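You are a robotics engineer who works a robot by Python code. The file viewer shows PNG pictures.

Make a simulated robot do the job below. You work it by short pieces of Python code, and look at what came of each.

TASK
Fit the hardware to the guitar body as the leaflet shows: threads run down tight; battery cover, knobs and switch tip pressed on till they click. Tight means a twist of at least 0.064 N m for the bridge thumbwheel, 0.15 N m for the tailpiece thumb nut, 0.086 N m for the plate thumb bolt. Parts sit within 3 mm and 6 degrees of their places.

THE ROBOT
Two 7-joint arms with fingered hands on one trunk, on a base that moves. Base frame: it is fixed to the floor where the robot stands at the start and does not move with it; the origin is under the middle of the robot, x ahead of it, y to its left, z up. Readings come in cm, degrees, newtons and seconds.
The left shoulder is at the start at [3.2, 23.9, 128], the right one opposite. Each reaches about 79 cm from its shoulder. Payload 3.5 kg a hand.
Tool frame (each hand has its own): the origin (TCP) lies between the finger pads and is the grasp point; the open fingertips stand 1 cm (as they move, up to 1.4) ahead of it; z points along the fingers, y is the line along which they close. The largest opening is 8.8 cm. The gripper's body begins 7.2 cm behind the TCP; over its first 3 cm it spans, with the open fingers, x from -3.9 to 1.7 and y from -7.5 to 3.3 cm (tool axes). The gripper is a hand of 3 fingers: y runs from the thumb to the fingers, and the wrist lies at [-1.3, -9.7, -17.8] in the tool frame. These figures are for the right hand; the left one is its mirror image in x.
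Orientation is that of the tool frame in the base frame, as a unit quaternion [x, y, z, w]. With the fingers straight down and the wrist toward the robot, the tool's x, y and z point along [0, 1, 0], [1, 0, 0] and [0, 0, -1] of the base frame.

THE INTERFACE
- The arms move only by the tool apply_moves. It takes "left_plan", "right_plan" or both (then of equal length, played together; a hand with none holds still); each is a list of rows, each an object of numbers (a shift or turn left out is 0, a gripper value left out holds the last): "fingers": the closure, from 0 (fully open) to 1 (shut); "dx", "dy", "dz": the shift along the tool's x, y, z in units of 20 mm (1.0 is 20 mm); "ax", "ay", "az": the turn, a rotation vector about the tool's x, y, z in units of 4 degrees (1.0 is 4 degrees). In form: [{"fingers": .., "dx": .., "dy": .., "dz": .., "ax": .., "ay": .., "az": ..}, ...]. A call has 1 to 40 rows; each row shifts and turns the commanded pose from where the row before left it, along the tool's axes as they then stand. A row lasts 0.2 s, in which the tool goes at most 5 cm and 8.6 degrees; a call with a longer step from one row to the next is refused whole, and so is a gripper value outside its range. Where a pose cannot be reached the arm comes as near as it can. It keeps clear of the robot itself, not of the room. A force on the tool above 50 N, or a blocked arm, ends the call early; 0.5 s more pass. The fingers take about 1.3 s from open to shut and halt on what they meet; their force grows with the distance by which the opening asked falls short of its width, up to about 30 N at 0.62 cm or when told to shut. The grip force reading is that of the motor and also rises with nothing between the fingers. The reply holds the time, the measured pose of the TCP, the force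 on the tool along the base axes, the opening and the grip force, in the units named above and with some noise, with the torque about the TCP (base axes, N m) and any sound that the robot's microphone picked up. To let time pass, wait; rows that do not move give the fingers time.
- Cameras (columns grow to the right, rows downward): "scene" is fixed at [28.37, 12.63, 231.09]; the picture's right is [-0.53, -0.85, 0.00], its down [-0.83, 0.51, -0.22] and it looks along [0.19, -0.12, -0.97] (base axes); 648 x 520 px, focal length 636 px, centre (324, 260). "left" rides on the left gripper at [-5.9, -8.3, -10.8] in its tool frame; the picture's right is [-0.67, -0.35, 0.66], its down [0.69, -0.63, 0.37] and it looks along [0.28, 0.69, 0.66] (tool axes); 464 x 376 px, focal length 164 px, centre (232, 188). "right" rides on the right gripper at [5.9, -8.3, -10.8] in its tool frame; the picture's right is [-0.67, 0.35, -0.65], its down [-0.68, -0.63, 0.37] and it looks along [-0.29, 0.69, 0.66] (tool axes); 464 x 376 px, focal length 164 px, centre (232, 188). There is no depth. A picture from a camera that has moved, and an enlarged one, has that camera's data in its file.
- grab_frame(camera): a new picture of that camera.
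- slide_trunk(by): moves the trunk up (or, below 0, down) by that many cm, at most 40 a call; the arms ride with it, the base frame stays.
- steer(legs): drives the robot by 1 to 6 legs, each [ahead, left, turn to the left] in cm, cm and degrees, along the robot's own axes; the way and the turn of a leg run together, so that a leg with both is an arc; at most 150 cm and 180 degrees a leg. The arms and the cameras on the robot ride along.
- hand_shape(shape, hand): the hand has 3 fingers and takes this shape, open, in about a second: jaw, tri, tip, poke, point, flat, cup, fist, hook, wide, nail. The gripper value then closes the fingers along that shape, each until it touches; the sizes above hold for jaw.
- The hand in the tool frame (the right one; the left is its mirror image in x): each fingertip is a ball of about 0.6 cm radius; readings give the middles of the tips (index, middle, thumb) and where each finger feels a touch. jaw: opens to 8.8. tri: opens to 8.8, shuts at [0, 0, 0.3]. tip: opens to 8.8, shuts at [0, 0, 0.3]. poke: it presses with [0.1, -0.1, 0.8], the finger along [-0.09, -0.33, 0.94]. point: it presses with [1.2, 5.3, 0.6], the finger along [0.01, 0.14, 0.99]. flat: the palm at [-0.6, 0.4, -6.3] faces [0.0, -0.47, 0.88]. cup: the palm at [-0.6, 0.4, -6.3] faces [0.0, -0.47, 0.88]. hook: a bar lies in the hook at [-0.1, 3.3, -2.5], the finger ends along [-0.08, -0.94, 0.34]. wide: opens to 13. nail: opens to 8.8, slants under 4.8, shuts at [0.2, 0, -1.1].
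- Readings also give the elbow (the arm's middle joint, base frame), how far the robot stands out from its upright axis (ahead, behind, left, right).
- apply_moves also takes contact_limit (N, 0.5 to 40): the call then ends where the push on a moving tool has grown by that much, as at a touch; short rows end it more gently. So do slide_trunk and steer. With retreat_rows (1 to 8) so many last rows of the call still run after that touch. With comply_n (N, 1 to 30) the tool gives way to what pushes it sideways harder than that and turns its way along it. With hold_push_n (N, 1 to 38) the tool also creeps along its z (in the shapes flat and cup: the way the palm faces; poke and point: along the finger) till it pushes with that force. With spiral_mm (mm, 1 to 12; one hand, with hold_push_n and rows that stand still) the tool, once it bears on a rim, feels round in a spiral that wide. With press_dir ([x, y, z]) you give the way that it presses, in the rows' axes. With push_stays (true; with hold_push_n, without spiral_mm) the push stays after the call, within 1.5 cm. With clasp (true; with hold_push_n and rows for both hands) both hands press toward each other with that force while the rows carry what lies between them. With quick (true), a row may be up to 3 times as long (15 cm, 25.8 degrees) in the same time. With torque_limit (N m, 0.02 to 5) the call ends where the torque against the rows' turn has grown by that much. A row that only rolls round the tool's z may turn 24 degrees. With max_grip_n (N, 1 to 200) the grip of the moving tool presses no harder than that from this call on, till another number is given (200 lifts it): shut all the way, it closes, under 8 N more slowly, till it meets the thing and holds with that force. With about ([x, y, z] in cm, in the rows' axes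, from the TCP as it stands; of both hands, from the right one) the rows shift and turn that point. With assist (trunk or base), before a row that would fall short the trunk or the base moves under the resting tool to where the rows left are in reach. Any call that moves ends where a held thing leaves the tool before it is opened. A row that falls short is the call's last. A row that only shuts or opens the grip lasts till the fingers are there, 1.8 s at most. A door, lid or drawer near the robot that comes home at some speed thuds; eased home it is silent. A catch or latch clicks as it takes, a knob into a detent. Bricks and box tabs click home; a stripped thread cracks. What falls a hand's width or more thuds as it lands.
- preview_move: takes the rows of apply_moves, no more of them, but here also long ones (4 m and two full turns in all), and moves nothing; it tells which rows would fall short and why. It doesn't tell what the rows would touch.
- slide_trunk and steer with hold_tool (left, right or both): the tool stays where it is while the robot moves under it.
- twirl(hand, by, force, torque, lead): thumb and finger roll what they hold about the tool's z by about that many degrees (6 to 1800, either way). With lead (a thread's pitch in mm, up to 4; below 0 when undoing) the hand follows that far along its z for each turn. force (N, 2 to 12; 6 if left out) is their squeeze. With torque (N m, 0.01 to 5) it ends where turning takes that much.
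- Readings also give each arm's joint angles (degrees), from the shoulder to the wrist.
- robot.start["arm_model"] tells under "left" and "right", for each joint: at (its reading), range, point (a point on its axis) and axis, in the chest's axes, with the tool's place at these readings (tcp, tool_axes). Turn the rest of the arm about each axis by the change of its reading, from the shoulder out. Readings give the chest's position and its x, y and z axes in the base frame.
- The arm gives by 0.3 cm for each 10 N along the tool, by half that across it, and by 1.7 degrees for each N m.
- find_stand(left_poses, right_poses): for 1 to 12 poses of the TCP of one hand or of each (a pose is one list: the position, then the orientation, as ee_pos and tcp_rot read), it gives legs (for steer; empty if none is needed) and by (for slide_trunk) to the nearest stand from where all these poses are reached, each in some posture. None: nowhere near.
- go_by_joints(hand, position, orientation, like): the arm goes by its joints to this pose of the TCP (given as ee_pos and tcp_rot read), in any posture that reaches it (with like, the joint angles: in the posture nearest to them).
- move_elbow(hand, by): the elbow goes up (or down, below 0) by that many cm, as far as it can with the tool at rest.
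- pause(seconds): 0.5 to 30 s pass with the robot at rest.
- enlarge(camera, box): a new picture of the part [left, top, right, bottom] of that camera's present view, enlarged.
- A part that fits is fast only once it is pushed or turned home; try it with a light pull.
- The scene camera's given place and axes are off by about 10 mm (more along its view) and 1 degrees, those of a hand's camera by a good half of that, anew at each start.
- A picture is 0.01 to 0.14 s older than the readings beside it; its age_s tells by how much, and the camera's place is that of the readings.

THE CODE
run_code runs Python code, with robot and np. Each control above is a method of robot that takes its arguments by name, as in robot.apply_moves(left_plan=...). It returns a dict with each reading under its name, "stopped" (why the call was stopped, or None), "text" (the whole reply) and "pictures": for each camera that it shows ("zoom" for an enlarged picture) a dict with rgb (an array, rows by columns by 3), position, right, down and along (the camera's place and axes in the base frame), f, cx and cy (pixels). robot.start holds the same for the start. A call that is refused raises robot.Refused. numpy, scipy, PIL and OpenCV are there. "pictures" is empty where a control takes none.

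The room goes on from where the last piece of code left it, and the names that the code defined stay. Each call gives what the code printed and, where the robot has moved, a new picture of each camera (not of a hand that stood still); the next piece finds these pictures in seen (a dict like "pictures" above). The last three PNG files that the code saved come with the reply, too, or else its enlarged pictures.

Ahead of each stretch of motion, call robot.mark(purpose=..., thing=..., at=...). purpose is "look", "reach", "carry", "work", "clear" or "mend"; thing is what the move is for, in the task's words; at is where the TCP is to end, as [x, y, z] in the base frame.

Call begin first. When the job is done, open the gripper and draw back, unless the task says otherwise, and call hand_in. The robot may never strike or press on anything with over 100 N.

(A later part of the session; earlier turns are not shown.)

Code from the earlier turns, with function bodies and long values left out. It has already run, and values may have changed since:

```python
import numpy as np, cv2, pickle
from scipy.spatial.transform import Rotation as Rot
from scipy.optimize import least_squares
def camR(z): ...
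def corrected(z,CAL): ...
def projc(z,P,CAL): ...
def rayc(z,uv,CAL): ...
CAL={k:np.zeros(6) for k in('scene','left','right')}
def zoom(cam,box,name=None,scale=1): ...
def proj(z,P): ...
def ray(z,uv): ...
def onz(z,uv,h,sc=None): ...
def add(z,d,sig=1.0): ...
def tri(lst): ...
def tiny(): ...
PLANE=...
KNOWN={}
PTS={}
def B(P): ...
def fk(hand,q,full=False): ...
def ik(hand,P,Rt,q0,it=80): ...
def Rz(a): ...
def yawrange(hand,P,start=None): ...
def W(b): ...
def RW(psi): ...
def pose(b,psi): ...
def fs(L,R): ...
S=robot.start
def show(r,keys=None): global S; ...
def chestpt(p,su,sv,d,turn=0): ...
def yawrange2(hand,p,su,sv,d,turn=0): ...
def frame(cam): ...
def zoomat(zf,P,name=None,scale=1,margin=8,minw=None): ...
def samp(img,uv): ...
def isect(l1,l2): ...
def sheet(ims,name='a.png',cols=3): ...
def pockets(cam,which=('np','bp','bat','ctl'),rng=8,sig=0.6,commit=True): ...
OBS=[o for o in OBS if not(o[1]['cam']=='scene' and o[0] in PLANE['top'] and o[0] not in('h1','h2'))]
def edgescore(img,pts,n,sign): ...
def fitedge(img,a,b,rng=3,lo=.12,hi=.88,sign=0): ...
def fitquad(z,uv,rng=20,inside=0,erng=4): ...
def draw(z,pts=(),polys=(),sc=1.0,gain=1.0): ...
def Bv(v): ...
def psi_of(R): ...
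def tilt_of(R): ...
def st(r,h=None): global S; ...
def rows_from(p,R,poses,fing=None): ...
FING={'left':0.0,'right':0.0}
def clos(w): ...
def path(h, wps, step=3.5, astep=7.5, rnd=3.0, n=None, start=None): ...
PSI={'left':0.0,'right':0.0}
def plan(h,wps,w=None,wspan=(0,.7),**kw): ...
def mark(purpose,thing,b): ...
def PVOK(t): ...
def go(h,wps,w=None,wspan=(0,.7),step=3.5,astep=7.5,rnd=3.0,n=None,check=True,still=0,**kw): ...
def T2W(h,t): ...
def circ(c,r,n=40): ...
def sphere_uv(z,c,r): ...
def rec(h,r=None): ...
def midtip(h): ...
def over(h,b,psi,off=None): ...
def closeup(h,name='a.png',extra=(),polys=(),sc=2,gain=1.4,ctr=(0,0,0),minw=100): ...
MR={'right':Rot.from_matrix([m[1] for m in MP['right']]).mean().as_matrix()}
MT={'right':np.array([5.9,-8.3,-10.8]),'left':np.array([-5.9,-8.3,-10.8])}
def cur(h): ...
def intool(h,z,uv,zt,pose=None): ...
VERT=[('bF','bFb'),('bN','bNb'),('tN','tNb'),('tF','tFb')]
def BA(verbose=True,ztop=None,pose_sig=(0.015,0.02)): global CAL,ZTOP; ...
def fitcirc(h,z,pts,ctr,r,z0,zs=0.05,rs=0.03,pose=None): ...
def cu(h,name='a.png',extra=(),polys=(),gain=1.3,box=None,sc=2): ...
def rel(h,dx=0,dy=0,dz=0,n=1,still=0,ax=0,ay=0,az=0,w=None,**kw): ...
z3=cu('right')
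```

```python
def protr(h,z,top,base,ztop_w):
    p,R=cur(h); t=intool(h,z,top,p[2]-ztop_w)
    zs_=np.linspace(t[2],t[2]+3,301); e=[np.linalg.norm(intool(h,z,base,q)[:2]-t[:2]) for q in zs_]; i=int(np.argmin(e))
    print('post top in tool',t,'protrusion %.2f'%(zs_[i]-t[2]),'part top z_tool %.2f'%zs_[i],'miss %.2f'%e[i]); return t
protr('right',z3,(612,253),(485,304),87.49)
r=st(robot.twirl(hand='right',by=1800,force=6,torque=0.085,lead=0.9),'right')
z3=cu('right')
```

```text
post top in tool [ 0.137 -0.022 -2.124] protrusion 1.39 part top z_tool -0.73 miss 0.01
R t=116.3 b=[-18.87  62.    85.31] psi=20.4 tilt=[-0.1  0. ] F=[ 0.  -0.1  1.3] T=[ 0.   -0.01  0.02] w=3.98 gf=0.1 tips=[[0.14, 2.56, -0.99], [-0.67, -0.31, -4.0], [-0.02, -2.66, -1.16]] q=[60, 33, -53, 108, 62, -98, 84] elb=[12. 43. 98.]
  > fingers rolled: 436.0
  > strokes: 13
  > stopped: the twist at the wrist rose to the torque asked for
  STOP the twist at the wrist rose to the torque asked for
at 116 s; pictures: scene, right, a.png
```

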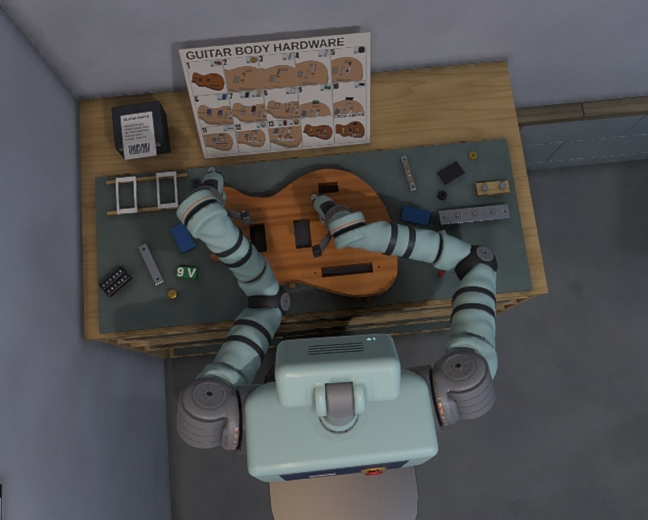

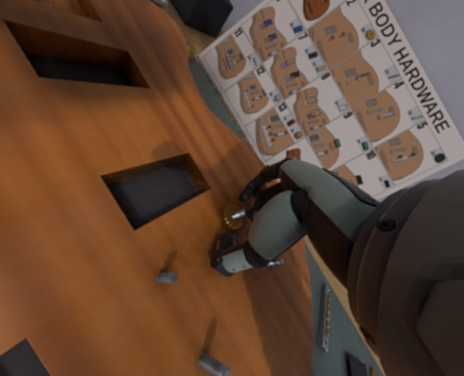

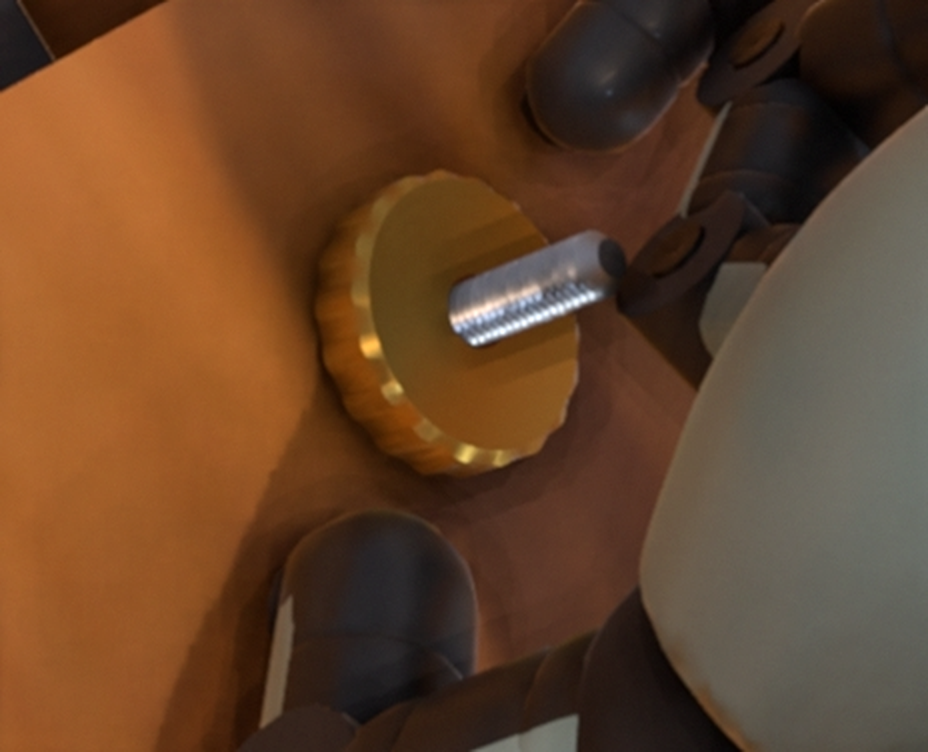

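```python
protr('right',z3,(611,258),(473,311),87.49)
FING['right']=clos(3.98); PSI['right']=20
KNOWN['w2']=KNOWN['w1']
b=B(cur('right')[0]); xy=over('right',B(PTS['w2']),0,(0.2,-0.05))
mark('reach','bridge thumbwheel',(*xy,83.5))
go('right',[(b[0],b[1],91.5,20),(xy[0]-5,xy[1]-2,90,3),(*xy,86,0),(*xy,83.2,0)],w=3.3,wspan=(.3,.7),rnd=2.5)
z=cu('right',extra=[PTS['w2']],polys=[circ(PTS['w2'],1.1)])
```

```text
post top in tool [ 0.165 -0.115 -2.177] protrusion 1.50 part top z_tool -0.68 miss 0.00
R t=120.0 b=[20.47 74.71 82.95] psi=0.3 tilt=[-0.4  0.1] F=[0.4 0.6 0.6] T=[-0.01  0.03 -0.01] w=3.34 gf=0.0 tips=[[0.14, 2.16, -1.18], [-0.74, -0.34, -3.8], [0.08, -2.27, -1.21]] q=[47, 59, -30, 71, 75, -64, 32] elb=[ 25.  36. 102.]
  > right joints allow a turn about the tool's z of: [100.0, -50.0]
at 120 s; pictures: scene, right, a.png
```

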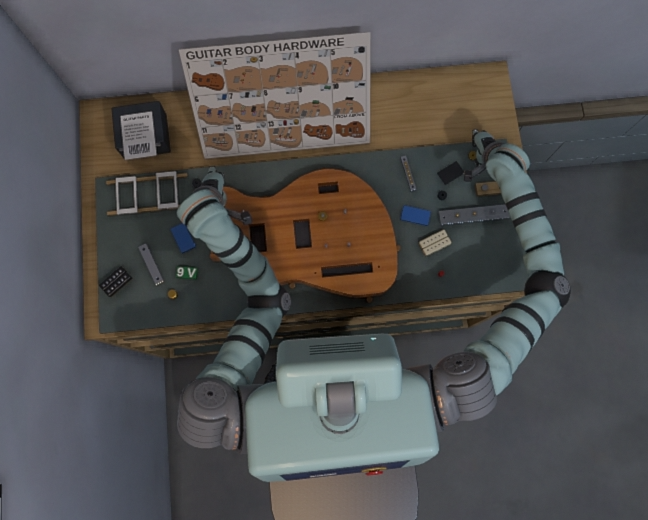

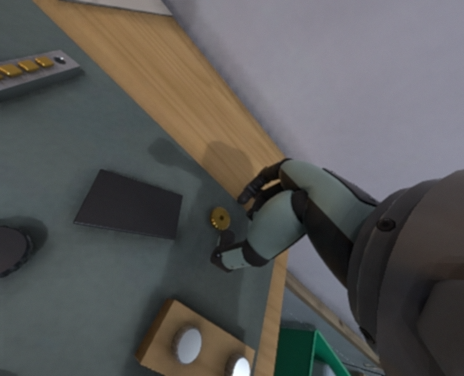

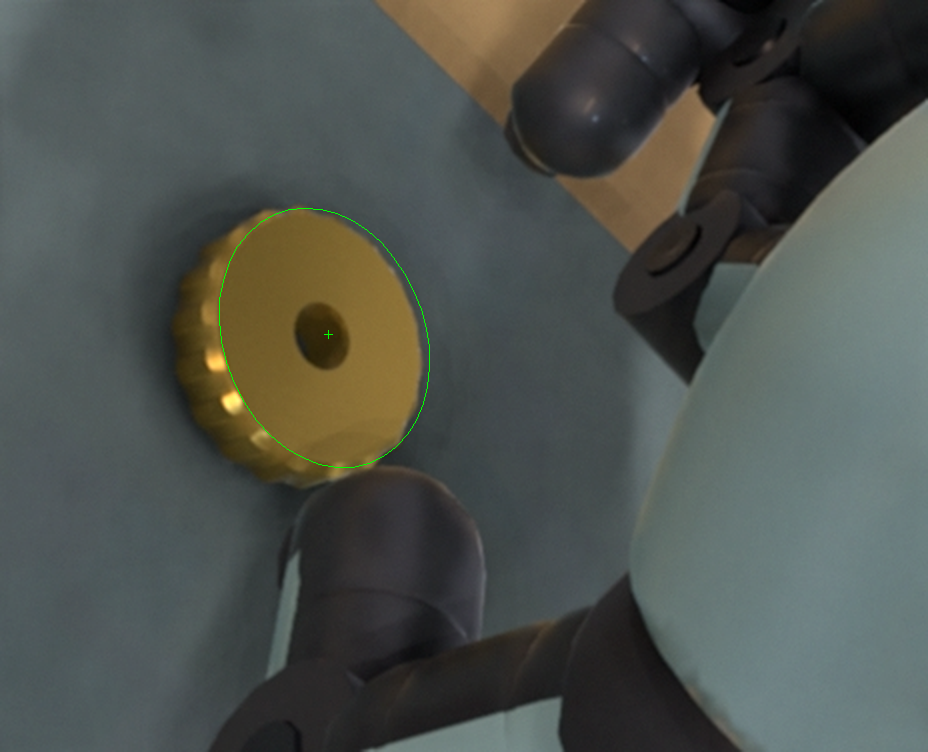

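```python
add(z,dict(w2=(322,336)))
zA=zoom('right',[60,150,200,263],None,1.5); zB=zoom('right',[130,280,270,376],None,1.5); zC=zoom('right',[0,30,110,119],None,1.5)
sheet([draw(zA,sc=1.5,gain=1.8),draw(zB,sc=1.5),draw(zC,sc=1.5)],'b.png',2)
MAT=81.2
p,R=cur('right'); t=intool('right',z,(322,336),p[2]-81.75); print(t)
def nailpick(h,t,dz,grip=5,lift=4,aim=(0.2,-0.05)):
    ax=aim[0] if h=='right' else -aim[0]
    dx,dy=(t[0]-ax)/2,(t[1]-aim[1])/2
    rows=[dict(dx=float(dx)*.6,dy=float(dy)*.6,dz=float(dz)/2*.4),dict(dx=float(dx)*.4,dy=float(dy)*.4,dz=float(dz)/2*.4),dict(dz=float(dz)/2*.2)]
    robot.apply_moves(**{h+'_plan':rows})
    r=robot.apply_moves(**{h+'_plan':[{'dx':0}]*6},hold_push_n=3)
    for k in range(3):
        if r[h+'_mean force'][2]>1.2 or r[h+'_contact_force'][2]>2.3: break
        r=robot.apply_moves(**{h+'_plan':[{'dx':0}]*4},hold_push_n=3)
    st(r,h)
    st(robot.apply_moves(**{h+'_plan':[{'fingers':1.0},{'dx':0}]},hold_push_n=3,max_grip_n=grip),h); FING[h]=1.0
    if lift: st(robot.apply_moves(**{h+'_plan':[{'dz':-.4}]*lift}),h)
mark('carry','bridge thumbwheel',(20.3,74.7,83))
nailpick('right',t,p[2]-81.0,lift=3)
z=cu('right')
```

```text
[0.321 0.119 1.201]
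R t=122.6 b=[20.28 74.97 80.85] psi=0.2 tilt=[-0.4  0.2] F=[ 1.8 -0.5  3.4] T=[ 0.08  0.04 -0.05] w=3.28 gf=0.0 tips=[[0.14, 2.16, -1.18], [-0.74, -0.34, -3.8], [0.08, -2.27, -1.21]] q=[46, 57, -30, 69, 73, -61, 30] elb=[ 25.  36. 101.]
  > left_mean force: [-0.13, 0.13, 0.06]
  > right_mean force: [0.39, -1.03, 2.33]
  > right_touch: [[0.37, 1.96, -0.42], -, -]
  > right joints allow a turn about the tool's z of: [100.0, -50.0]
R t=124.1 b=[20.29 74.9  80.85] psi=0.2 tilt=[-0.2  0. ] F=[-0.4 -0.2  1.3] T=[-0.03 -0.   -0.01] w=1.92 gf=5.1 tips=[[0.24, 1.39, -1.15], [-0.69, -0.22, -4.25], [0.17, -1.64, -1.2]] q=[46, 57, -30, 69, 73, -61, 30] elb=[ 25.  36. 101.]
  > left_mean force: [0.34, -0.09, -0.24]
  > right_mean force: [0.83, -0.28, 2.18]
  > right_touch: [[0.19, 1.11, -0.92], -, [0.03, -1.22, -0.88]]
  > right joints allow a turn about the tool's z of: [100.0, -50.0]
R t=125.1 b=[20.26 74.9  83.19] psi=0.1 tilt=[-0.3 -0. ] F=[-0.4  0.2 -0.2] T=[-0.03 -0.01  0.01] w=1.87 gf=3.1 tips=[[0.22, 1.51, -1.14], [-0.76, -0.29, -4.55], [0.17, -1.64, -1.2]] q=[47, 59, -30, 71, 75, -64, 32] elb=[ 25.  36. 102.]
  > right_touch: [[0.11, 1.12, -0.97], -, [0.0, -1.12, -0.95]]
  > right joints allow a turn about the tool's z of: [100.0, -50.0]
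at 125 s; pictures: scene, right, b.png, a.png
```

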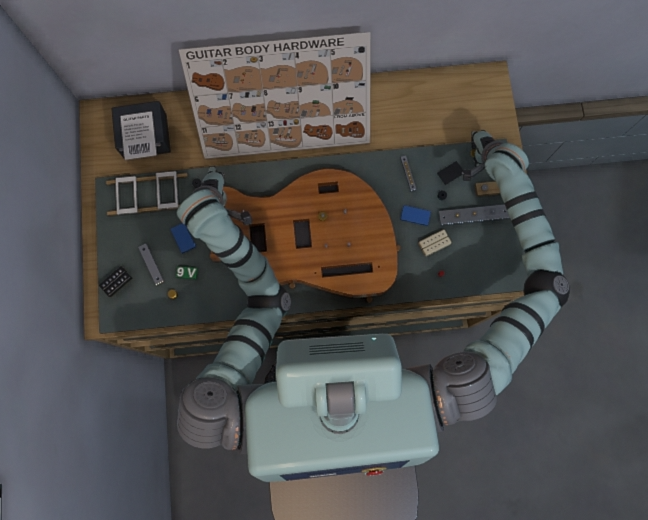

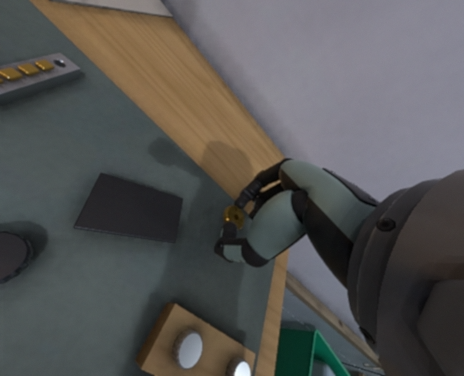

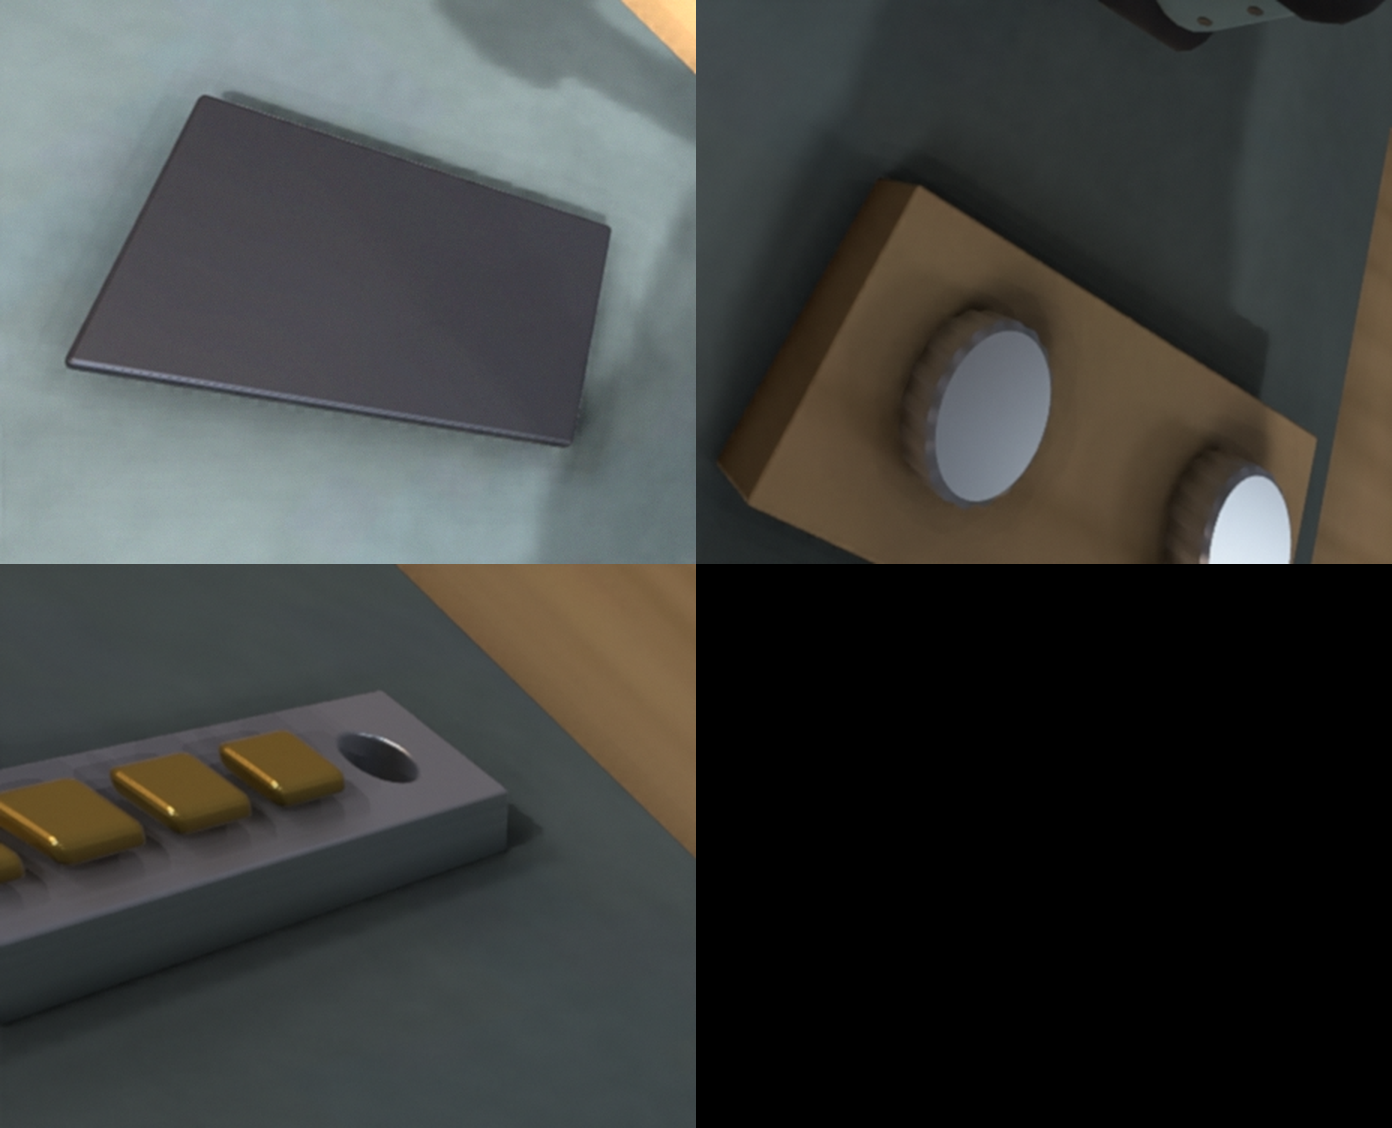

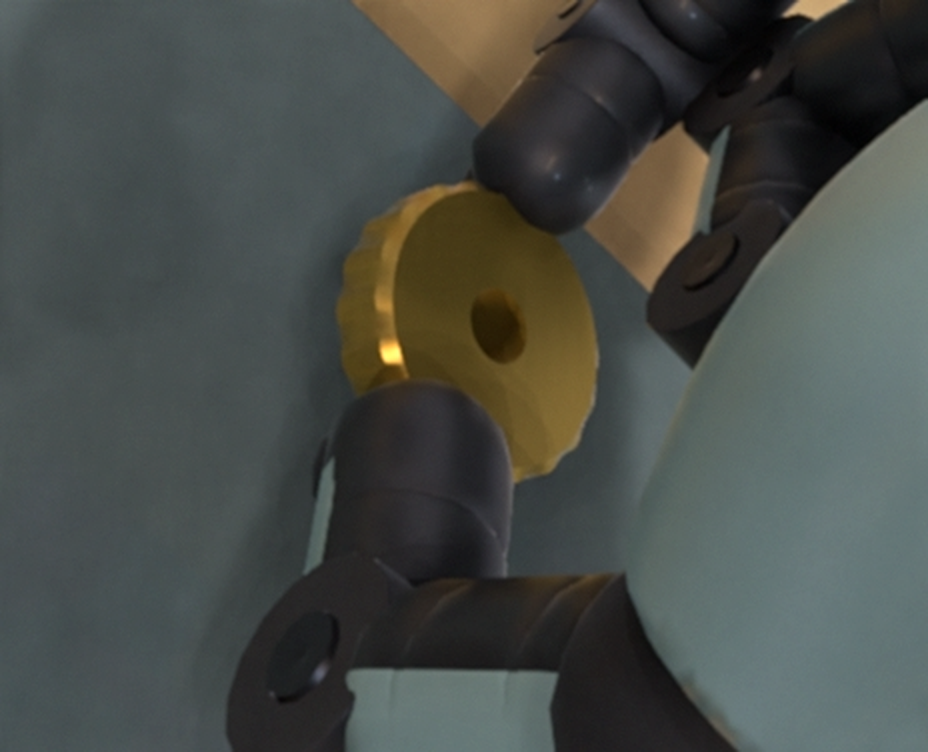

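```python
add(zB,dict(bolt1=(994-696,416))); add(zC,dict(brF=(379,757-564)))
add(zA,dict(cov1=(68,358),cov2=(204,94),cov3=(612,228),cov4=(573,441)))
hw=intool('right',z,(498,326),-0.92); print(hw)
xy=over('right',B(PTS['bN']),20,hw)
mark('carry','bridge thumbwheel',(*xy,88.6))
go('right',[(18,73,91.5,2),(xy[0]+3,xy[1]+1.5,91.5,19),(*xy,90,20),(*xy,88.5,20)],rnd=2.5)
z=cu('right',extra=[PTS['bN'],PTS['bNb']])
```

```text
[ 0.055 -0.251 -0.92 ]
R t=128.9 b=[-19.14  54.68  88.45] psi=19.8 tilt=[-0.1  0.1] F=[-0.1 -0.3  0.2] T=[ 0.   -0.01  0.03] w=1.67 gf=3.0 tips=[[0.13, 1.38, -0.99], [-0.79, -0.26, -4.76], [0.22, -1.61, -1.14]] q=[63, 36, -57, 124, 70, -113, 104] elb=[13. 44. 99.]
  > right_touch: [[0.02, 1.08, -0.8], -, [-0.04, -1.11, -0.66]]
  > right joints allow a turn about the tool's z of: [40.0, -170.0]
at 129 s; pictures: scene, right, a.png
```

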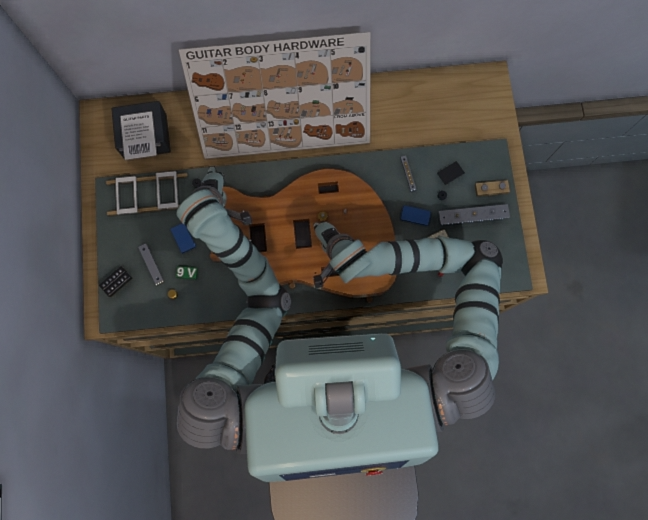

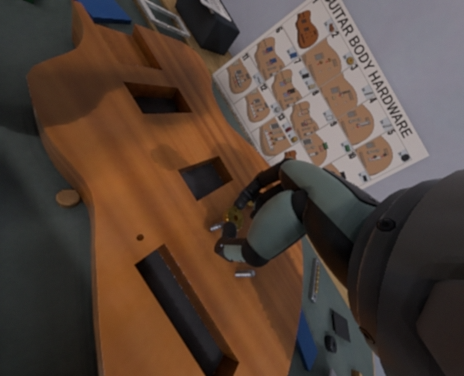

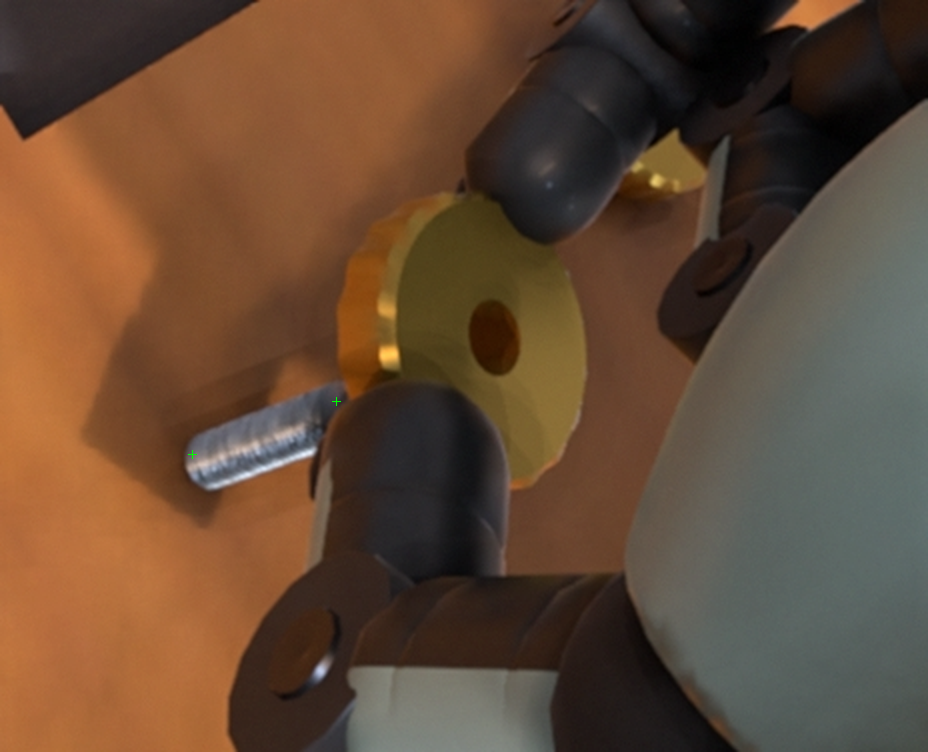

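```python
zh=z
add(zh,dict(bNb=(206,462)),1.0)
ims,RES=pockets('right',which=('np','bp','ctl'),rng=20,commit=False)
zf=frame('right'); zh1=zoomat(zf,[PTS['h1']]); zt=zoomat(zf,[PTS['tN']]); 
sheet(ims+[draw(zh1,proj(zh1,PTS['h1']),sc=1),draw(zt,proj(zt,[PTS['tN'],PTS['tNb']]),sc=1)],'b.png',3)
x=fitcirc('right',zh,[(398,330),(401,290),(415,243),(445,208),(587,360),(582,305),(568,272),(580,412),(560,455),(530,482)],(495,337),1.06,-0.85)
```

```text
right np [7.4, 8.5, 8.8, 6.3] [[6.3, 1.5], [5.5, 1.7], [4.3, 1.2], [4.3, 1.2]]
right bp [7.6, 8.6, 8.2, 7.8] [[6.4, 1.9], [6.8, 1.8], [6.3, 3.7], [5.0, 1.8]]
right ctl [7.2, None, 10.5, 9.1] [[2.1, 1.7], None, None, [2.1, 1.8]]
centre [-0.016 -0.298 -0.858] axis tilt(x,y) deg [9.261 2.68 ] r 1.0806256983028537 res 2.127027754998337
at 129 s; pictures: b.png
```

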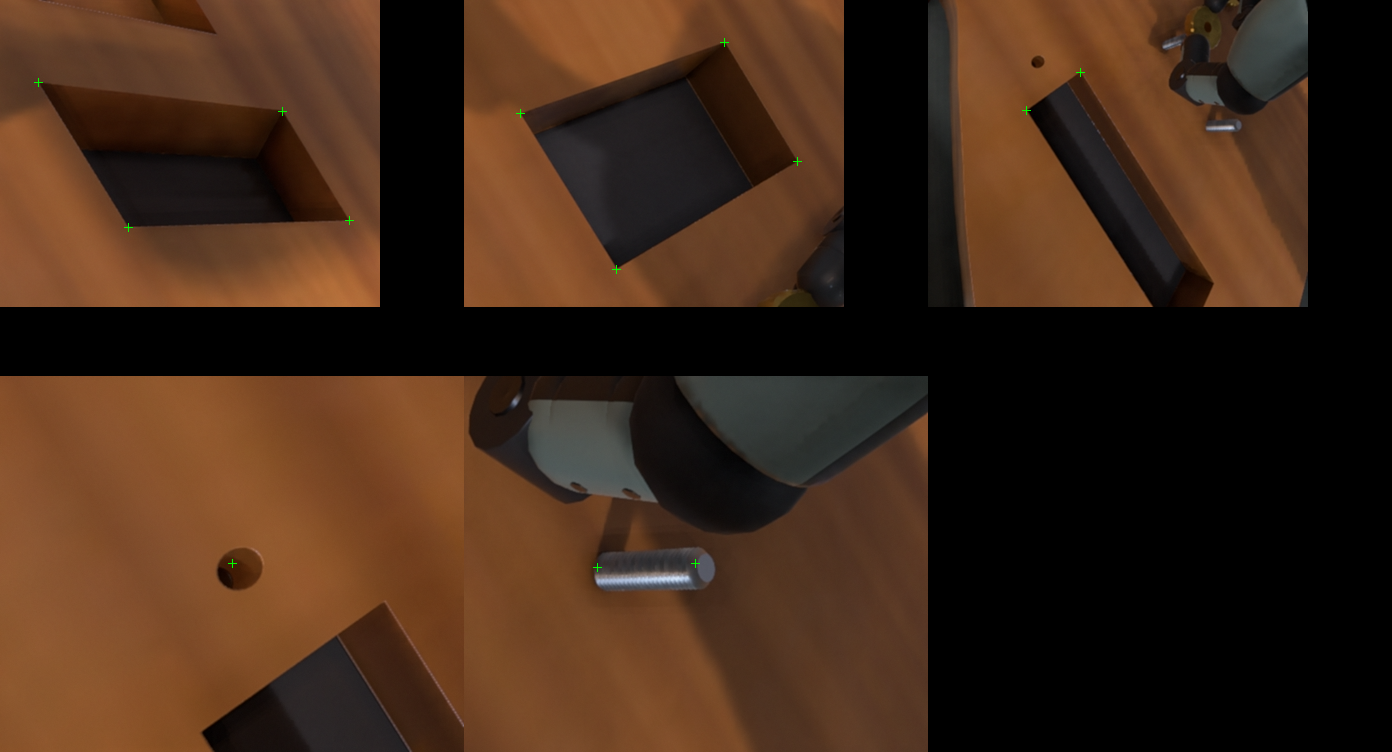

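```python
for zz_,d in RES: add(zz_,d,1.0)
add(zh1,dict(h1=(240,568-376)),0.7); add(zt,dict(tN=(706-464,568-376),tNb=(604-464,572-376)),0.8)
VC={}
vk=lambda z:(z['cam'],tuple(np.round(z['position'],3)))
def BA(verbose=True,ztop=None,pose_sig=(0.07,0.08)):
    global CAL,ZTOP
    names=[n for n in sorted(set(o[0] for o in OBS)) if sum(o[0]==n for o in OBS)>1 or n in PLANE['top'] or n in KNOWN]
    obs=[o for o in OBS if o[0] in names]
    views=sorted(set(vk(o[1]) for o in obs if o[1]['cam']!='scene'))
    P0=[]
    for n in names:
        l=[(o[1],o[2]) for o in obs if o[0]==n]
        P0.append(PTS[n] if n in PTS else (onz(l[0][0],l[0][1],ZTOP,1) if n in PLANE['top'] else (tri(l) if len(l)>1 else onz(l[0][0],l[0][1],KNOWN[n][0][2],1))))
    cams=['scene','left','right']; nv=len(views)
    x0=np.r_[np.concatenate([CAL[c] for c in cams]),ZTOP,np.concatenate([VC.get(v,np.zeros(6)) for v in views]),np.array(P0).ravel()]
    sg={'scene':np.array([1,1,1.5,.8,.8,.8]),'left':np.array([.5,.5,.8,.5,.5,.5]),'right':np.array([.5,.5,.8,.5,.5,.5])}
    idx={n:i for i,n in enumerate(names)}
    oi=np.array([idx[o[0]] for o in obs]); oc=np.array([cams.index(o[1]['cam']) for o in obs]); ov=np.array([views.index(vk(o[1])) if o[1]['cam']!='scene' else nv for o in obs])
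    oR=np.array([camR(o[1]) for o in obs]); op=np.array([o[1]['position'] for o in obs],float); of=np.array([o[1]['f'] for o in obs]); occ=np.array([[o[1]['cx'],o[1]['cy']] for o in obs]); ouv=np.array([o[2] for o in obs]); osg=np.array([o[3] for o in obs])
    pl=[idx[n] for n in PLANE['top'] if n in idx]
    def pix(x):
        C=x[:18].reshape(3,6); V_=np.r_[x[19:19+6*nv].reshape(-1,6),np.zeros((1,6))]; P=x[19+6*nv:].reshape(-1,3)
        c=C[oc]+V_[ov]; q=np.einsum('nji,nj->ni',oR,P[oi]-op)-c[:,:3]
        q=Rot.from_rotvec(np.radians(c[:,3:])).inv().apply(q)
        return occ+of[:,None]*q[:,:2]/q[:,2:]-ouv
    def res(x):
        P=x[19+6*nv:].reshape(-1,3)
        r=[(pix(x)/osg[:,None]).ravel(), x[:18]/np.concatenate([sg[c] for c in cams]), (P[pl,2]-x[18])/0.01, (x[19:19+6*nv].reshape(-1,6)/np.repeat(pose_sig,3)).ravel()]
        if ztop is not None: r.append([(x[18]-ztop[0])/ztop[1]])
        for n,(k,s) in KNOWN.items():
            if n in idx: r.append((P[idx[n]]-k)/s)
        for a,b in VERT:
            if a in idx and b in idx: r.append((P[idx[a]]-P[idx[b]])[:2]/0.01)
        return np.concatenate(r)
    s=least_squares(res,x0,loss='soft_l1',f_scale=2.0,max_nfev=30); x=s.x
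    CAL={c:x[6*i:6*i+6].copy() for i,c in enumerate(cams)}; ZTOP=x[18]
    for i,v in enumerate(views): VC[v]=x[19+6*i:25+6*i].copy()
    for n in names: PTS[n]=x[19+6*nv:].reshape(-1,3)[idx[n]].copy()
    cov=np.linalg.pinv(s.jac.T@s.jac); sd=np.sqrt(np.diag(cov)); e=np.linalg.norm(pix(x),axis=1)
    if verbose:
        for i,c in enumerate(cams): print(c,CAL[c],'+-',sd[6*i:6*i+6])
        print('ztop %.2f+-%.2f rms %.2f'%(ZTOP,sd[18],np.sqrt((e**2).mean())),'worst',[(obs[i][0],obs[i][1]['cam'],round(float(e[i]),1)) for i in np.argsort(-e)[:5]],'viewsd',x[19:19+6*nv].reshape(-1,6).std(0))
    return {n:sd[19+6*nv:].reshape(-1,3)[idx[n]] for n in names}
def corrected(z,CAL):
    c=CAL[z['cam']]+VC.get(vk(z),0); R=camR(z)
    return np.array(z['position'],float)+R@c[:3], R@Rot.from_rotvec(np.radians(c[3:6])).as_matrix()
def toolpose(z):
    h=z['cam']; pc,Rc=corrected(z,CAL); c=CAL[h]
    Rn=Rc@Rot.from_rotvec(np.radians(c[3:6])).as_matrix().T; pn=pc-Rn@c[:3]; R=Rn@MR[h].T
    return pn-R@MT[h],R
_cz={}
def cur(h):
    key=(h,S['time_s'],tuple(S[h+'_ee_pos']))
    if key not in _cz: _cz[key]={k:v for k,v in zoom(h,[200,150,300,231]).items() if k!='rgb'}
    z=_cz[key]; p,R=toolpose(z)
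    return p,R
def intool(h,z,uv,zt,pose=None):
    p,R=toolpose(z); o,d=ray(z,np.array(uv)/z['scale']); o=R.T@(o-p); d=R.T@d; return o+d*(zt-o[2])/d[2]
def inT(h,P): p,R=cur(h); return (np.asarray(P)-p)@R
sd=BA()
for n in ['bF','bN','tF','tN','h1','h2','brF','brN','cov1','cov2','cov3','cov4','bolt1']: print(n,B(PTS[n]),sd[n])
print(B(cur('right')[0]),inT('right',PTS['bN']))
x=fitcirc('right',zh,[(398,330),(401,290),(415,243),(445,208),(587,360),(582,305),(568,272),(580,412),(560,455),(530,482)],(495,337),1.06,-0.85)
tiny()
```

```text
scene [-0.135  0.659 -1.002 -0.746 -0.004 -1.047] +- [0.543 0.674 0.291 0.248 0.206 0.094]
left [-0.023  0.222 -0.155  0.225 -0.038  0.692] +- [0.213 0.202 0.202 0.171 0.293 0.179]
right [ 0.016 -0.127 -0.976 -0.171 -0.314  0.465] +- [0.133 0.16  0.149 0.091 0.088 0.084]
ztop 85.41+-0.11 rms 0.65 worst [('batNR', 'right', 2.2), ('npFL', 'right', 1.9), ('tNb', 'right', 1.7), ('bpFR', 'right', 1.5), ('npFL', 'left', 1.4)] viewsd [0.035 0.019 0.019 0.014 0.024 0.032]
bF [-18.951  61.737  87.476] [0.173 0.173 0.108]
bN [-18.972  54.366  87.489] [0.17  0.171 0.115]
tF [-13.556  62.1    87.791] [0.173 0.174 0.113]
tN [-13.579  53.956  87.81 ] [0.168 0.169 0.107]
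h1 [-22.098  48.288  85.411] [0.171 0.171 0.108]
h2 [-7.115 48.252 85.409] [0.169 0.168 0.107]
brF [ 2.906 75.405 82.091] [0.195 0.176 0.139]
brN [ 4.028 68.047 82.163] [0.188 0.176 0.135]
Traceback (most recent call last):
  File "code38", line 62, in <module>
    for n in ['bF','bN','tF','tN','h1','h2','brF','brN','cov1','cov2','cov3','cov4','bolt1']: print(n,B(PTS[n]),sd[n])
                                                                                                        ~~~^^^
KeyError: 'cov1'
at 129 s; pictures: none, as the robot has not moved
```

```python
t=inT('right',PTS['bN']); print(B(cur('right')[0]),t)
x=fitcirc('right',zh,[(398,330),(401,290),(415,243),(445,208),(587,360),(582,305),(568,272),(580,412),(560,455),(530,482)],(495,337),1.06,-0.85)
hb=x[:3]+0.45*np.array([x[3],x[4],1]); d=t-hb; print(d)
mark('carry','bridge thumbwheel',(-19.0,54.5,85.7))
robot.apply_moves(right_plan=[dict(dx=float(d[0])/2,dy=float(d[1])/2,dz=float(d[2]-0.3)/4),dict(dz=float(d[2]-0.3)/4)])
rel('right',still=22,hold_push_n=3)
z3=cu('right')
```

```text
[-19.208  54.675  88.411] [-0.117 -0.371  0.922]
centre [-0.049 -0.264 -0.856] axis tilt(x,y) deg [9.504 2.629] r 1.073180464148415 res 2.1139410467352286
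[-0.143 -0.128  1.328]
R t=134.8 b=[-19.14  54.51  85.52] psi=19.8 tilt=[-0.1  0. ] F=[ 0.1 -0.7  2.8] T=[-0.04 -0.02  0.01] w=1.75 gf=4.7 tips=[[0.13, 1.38, -0.99], [-0.71, -0.31, -4.62], [0.18, -1.58, -1.21]] q=[60, 35, -59, 123, 64, -109, 101] elb=[13. 43. 98.]
  > left_mean force: [0.08, 0.12, -0.05]
  > right_mean force: [-0.62, 0.28, 0.39]
  > right_touch: [[0.04, 1.12, -0.96], -, [-0.06, -1.19, -0.71]]
  > right joints allow a turn about the tool's z of: [40.0, -250.0]
at 135 s; pictures: scene, right, a.png
```

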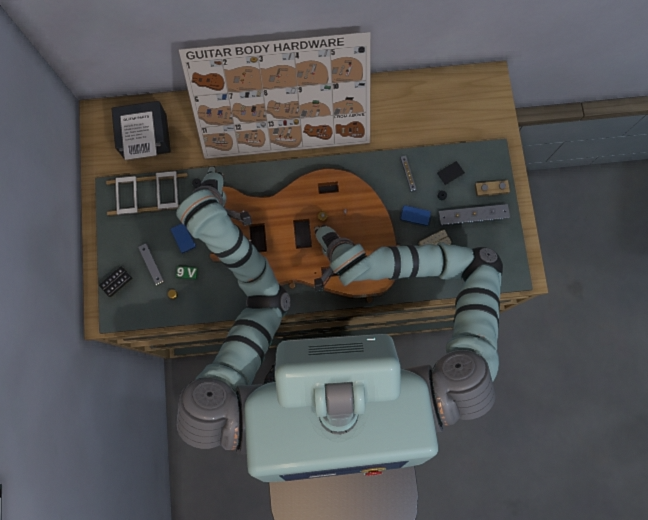

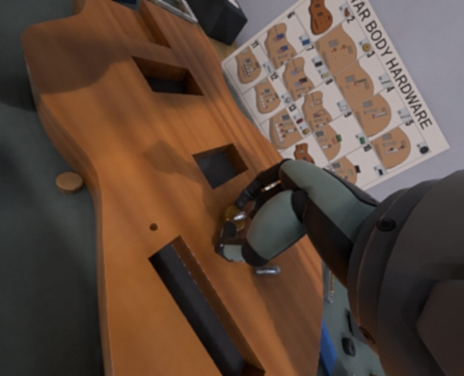

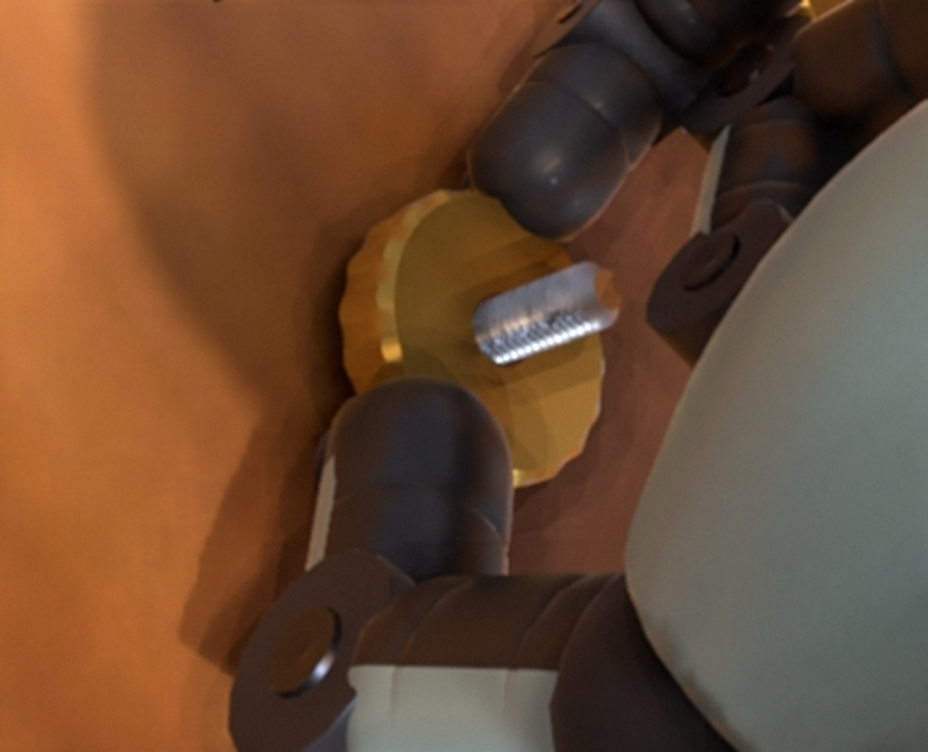

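```python
protr('right',z3,(607,288),(500,331),87.49)
mark('work','bridge thumbwheel',(-19.1,54.5,85.2))
def twirl(h,torque,lead,force=6,by=1800,calls=3):
    for k in range(calls):
        r=st(robot.twirl(hand=h,by=by,force=force,torque=torque,lead=lead),h)
        if r['stopped']: break
    FING[h]=clos(r[h+'_gripper_width']); return r
twirl('right',0.085,1.0,calls=2)
z3=cu('right')
```

```text
post top in tool [-0.066 -0.134 -1.966] protrusion 1.16 part top z_tool -0.81 miss 0.02
R t=194.1 b=[-19.    54.65  85.13] psi=19.8 tilt=[-0.1  0.1] F=[-0.3 -0.3  0.4] T=[-0.02  0.    0.  ] w=2.58 gf=0.1 tips=[[0.18, 1.9, -1.18], [-0.71, -0.24, -3.91], [0.25, -1.97, -1.21]] q=[59, 35, -59, 123, 63, -108, 101] elb=[13. 43. 97.]
  > fingers rolled: 1035.0
  > strokes: 30
R t=222.4 b=[-19.12  54.7   85.69] psi=19.7 tilt=[0.2 0. ] F=[-0.9 -0.1 -0.2] T=[ 0.02 -0.    0.02] w=3.91 gf=0.0 tips=[[0.1, 2.47, -1.18], [-0.7, -0.24, -3.91], [-0.03, -2.61, -1.18]] q=[60, 35, -59, 123, 64, -110, 101] elb=[13. 43. 98.]
  > fingers rolled: 183.0
  > strokes: 7
  > stopped: the twist at the wrist rose to the torque asked for
  STOP the twist at the wrist rose to the torque asked for
at 222 s; pictures: scene, right, a.png
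```

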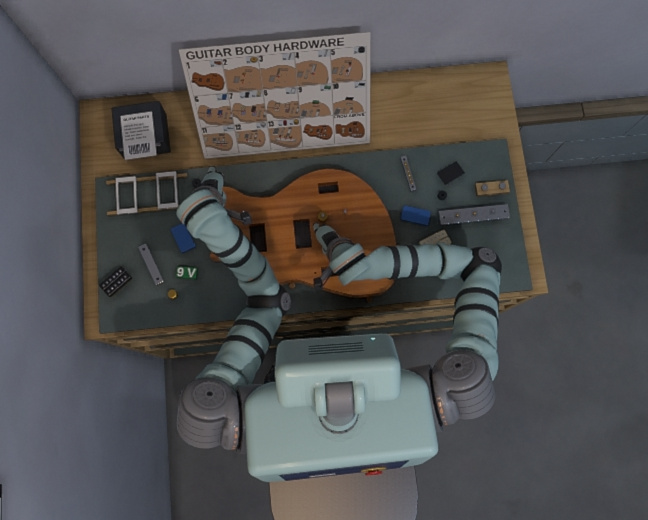

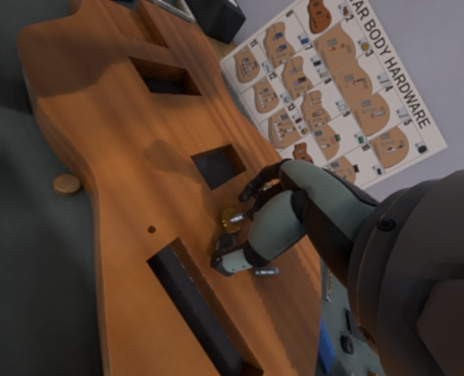

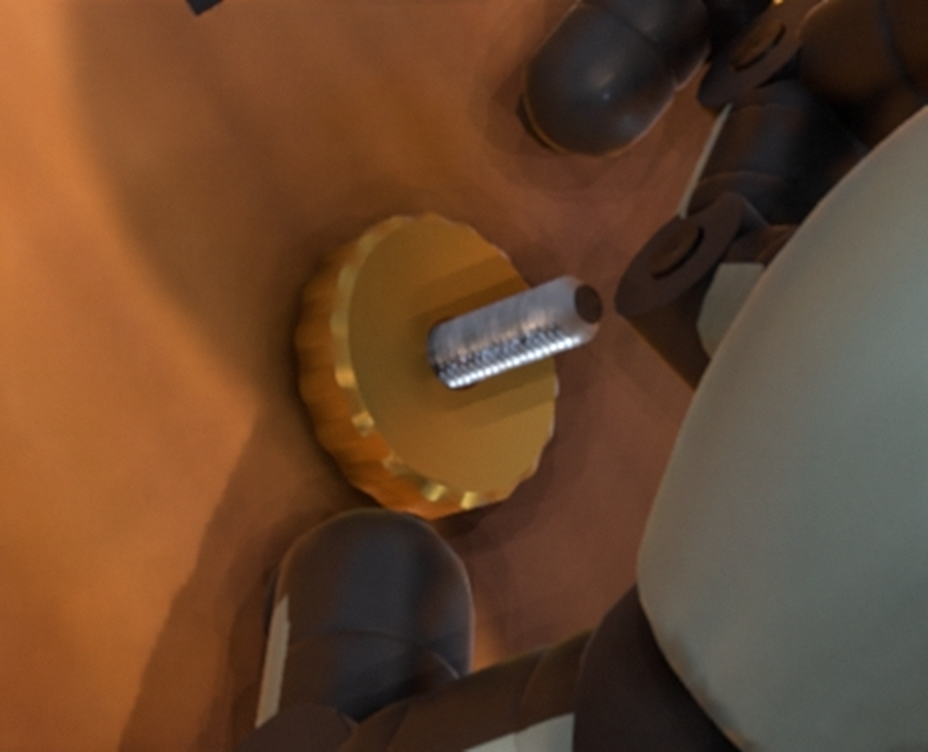

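```python
protr('right',z3,(588,302),(452,354),87.49); add(z3,dict(bN=(588,302)),0.8)
def psi_across(a,b,near):
    d=B(b)-B(a); ang=np.degrees(np.arctan2(-d[0],d[1]))+90
    return ang+180*np.round((near-ang)/180)
c=B((PTS['brF']+PTS['brN'])/2); ps=psi_across(PTS['brN'],PTS['brF'],90); xy=over('right',c,ps,(-0.1,0)); print(c,ps)
b=B(cur('right')[0])
wps=[(b[0],b[1],91.5,20),(xy[0]-4,xy[1]-3,91,ps-12),(*xy,87,ps),(*xy,84,ps)]
rows,_=plan('right',wps+[(*xy,82,ps)]); print(robot.preview_move(right_plan=rows)['text']); tiny()
```

```text
post top in tool [-0.07  -0.206 -1.797] protrusion 1.52 part top z_tool -0.28 miss 0.01
[ 3.467 71.726 82.127] 98.668902883138
every row is in reach
right fingertips at the last pose, as now bent (base frame): [[64.0, -30.7, 82.8], [64.0, -33.6, 85.7], [62.7, -35.7, 82.8]]
at 222 s; pictures: scene, t.png
```

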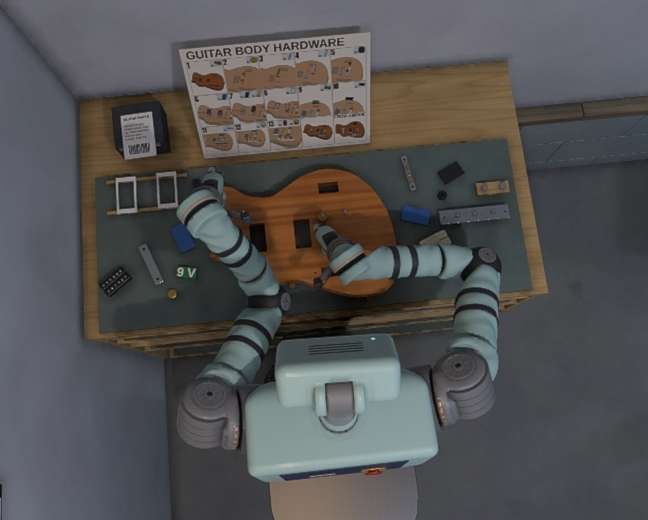

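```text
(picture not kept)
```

```python
mark('reach','bridge',(*xy,84))
go('right',[(b[0],b[1],90.5,20)],step=3)
def shape(h,s):
    r=st(robot.hand_shape(shape=s,hand=h),h); FING[h]=0.0; return r
shape('right','jaw')
go('right',[(xy[0]-5,xy[1]-3,91,ps-12),(*xy,87,ps),(*xy,84,ps)],w=3.2)
z=closeup('right',extra=[PTS['brF'],PTS['brN']],ctr=(0.5,0,2),minw=150)
```

```text
R t=223.5 b=[-19.14  54.63  90.42] psi=20.0 tilt=[0.1 0. ] F=[-0.5 -0.2  0.1] T=[ 0.   -0.01  0.03] w=3.91 gf=0.0 tips=[[0.1, 2.47, -1.18], [-0.7, -0.24, -3.91], [-0.03, -2.61, -1.18]] q=[66, 36, -55, 125, 75, -116, 106] elb=[ 13.  45. 100.]
  > right joints allow a turn about the tool's z of: [40.0, -160.0]
R t=224.4 b=[-19.13  54.63  90.4 ] psi=20.0 tilt=[0.1 0. ] F=[-0.9  0.1 -0.5] T=[-0.03 -0.03  0.01] w=8.03 gf=0.0 tips=[[0.49, 4.65, 0.29], [-0.91, 4.3, 0.4], [0.06, -4.83, 0.22]] q=[66, 36, -55, 125, 75, -116, 106] elb=[ 13.  45. 100.]
R t=228.8 b=[ 3.42 71.54 83.99] psi=98.7 tilt=[-0.1  0. ] F=[ 0.5 -0.2 -0.9] T=[ 0.02 -0.02  0.02] w=3.01 gf=0.1 tips=[[0.5, 2.23, 0.45], [-0.88, 2.18, 0.46], [0.03, -2.31, 0.28]] q=[67, 40, -34, 44, 130, -110, -53] elb=[ 15.  45. 103.]
  > right joints allow a turn about the tool's z of: [180.0, -10.0]
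at 229 s; pictures: scene, right, a.png
```

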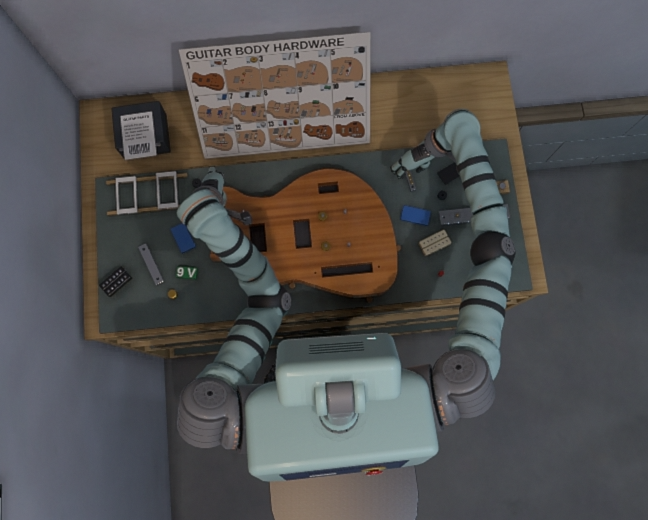

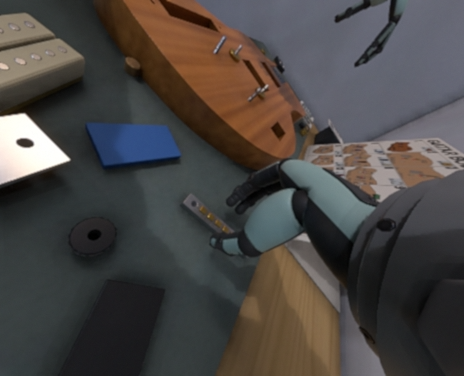

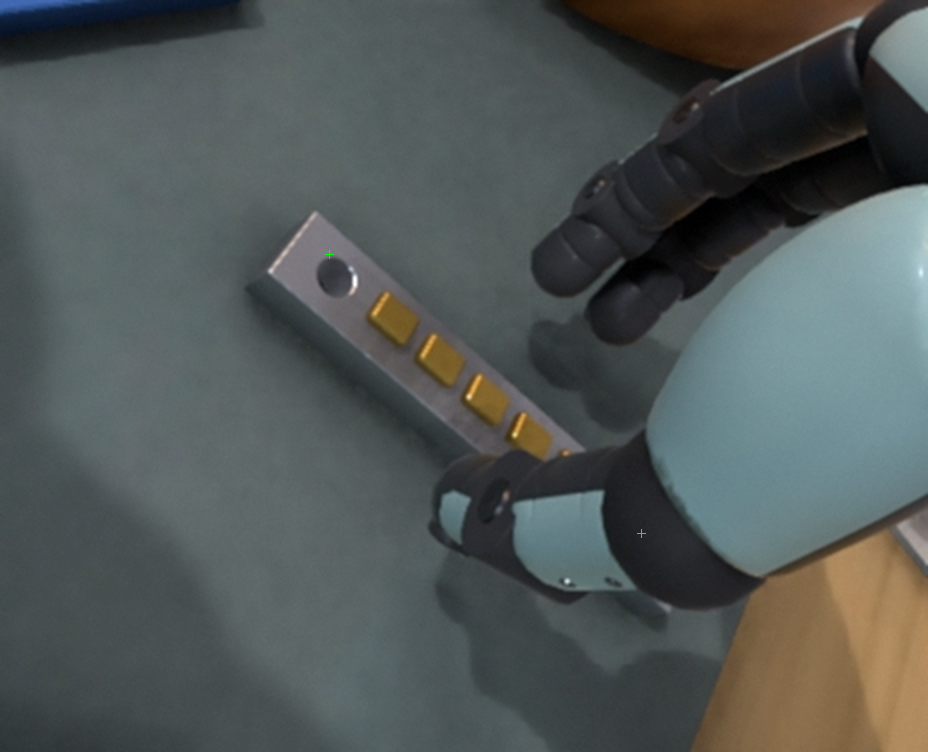

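```python
zbr=z; add(zbr,dict(brN=(337,276)),0.8)
zf=frame('right')
Z=[zoomat(zf,[PTS[n]]) for n in('nutR','ph1')]+[zoom('right',[205,25,285,105]),zoom('right',[70,105,190,185]),zoom('right',[60,260,180,357]),zoom('right',[235,80,312,142])]
sheet([draw(q,proj(q,[PTS[n] for n in('nutR','ph1','tN','tF','bN','bF','batFR','batNR')]),gain=g) for q,g in zip(Z,(2,1,1.3,1.3,2,1.3))],'b.png',3)
```

```text
at 229 s; pictures: b.png
```

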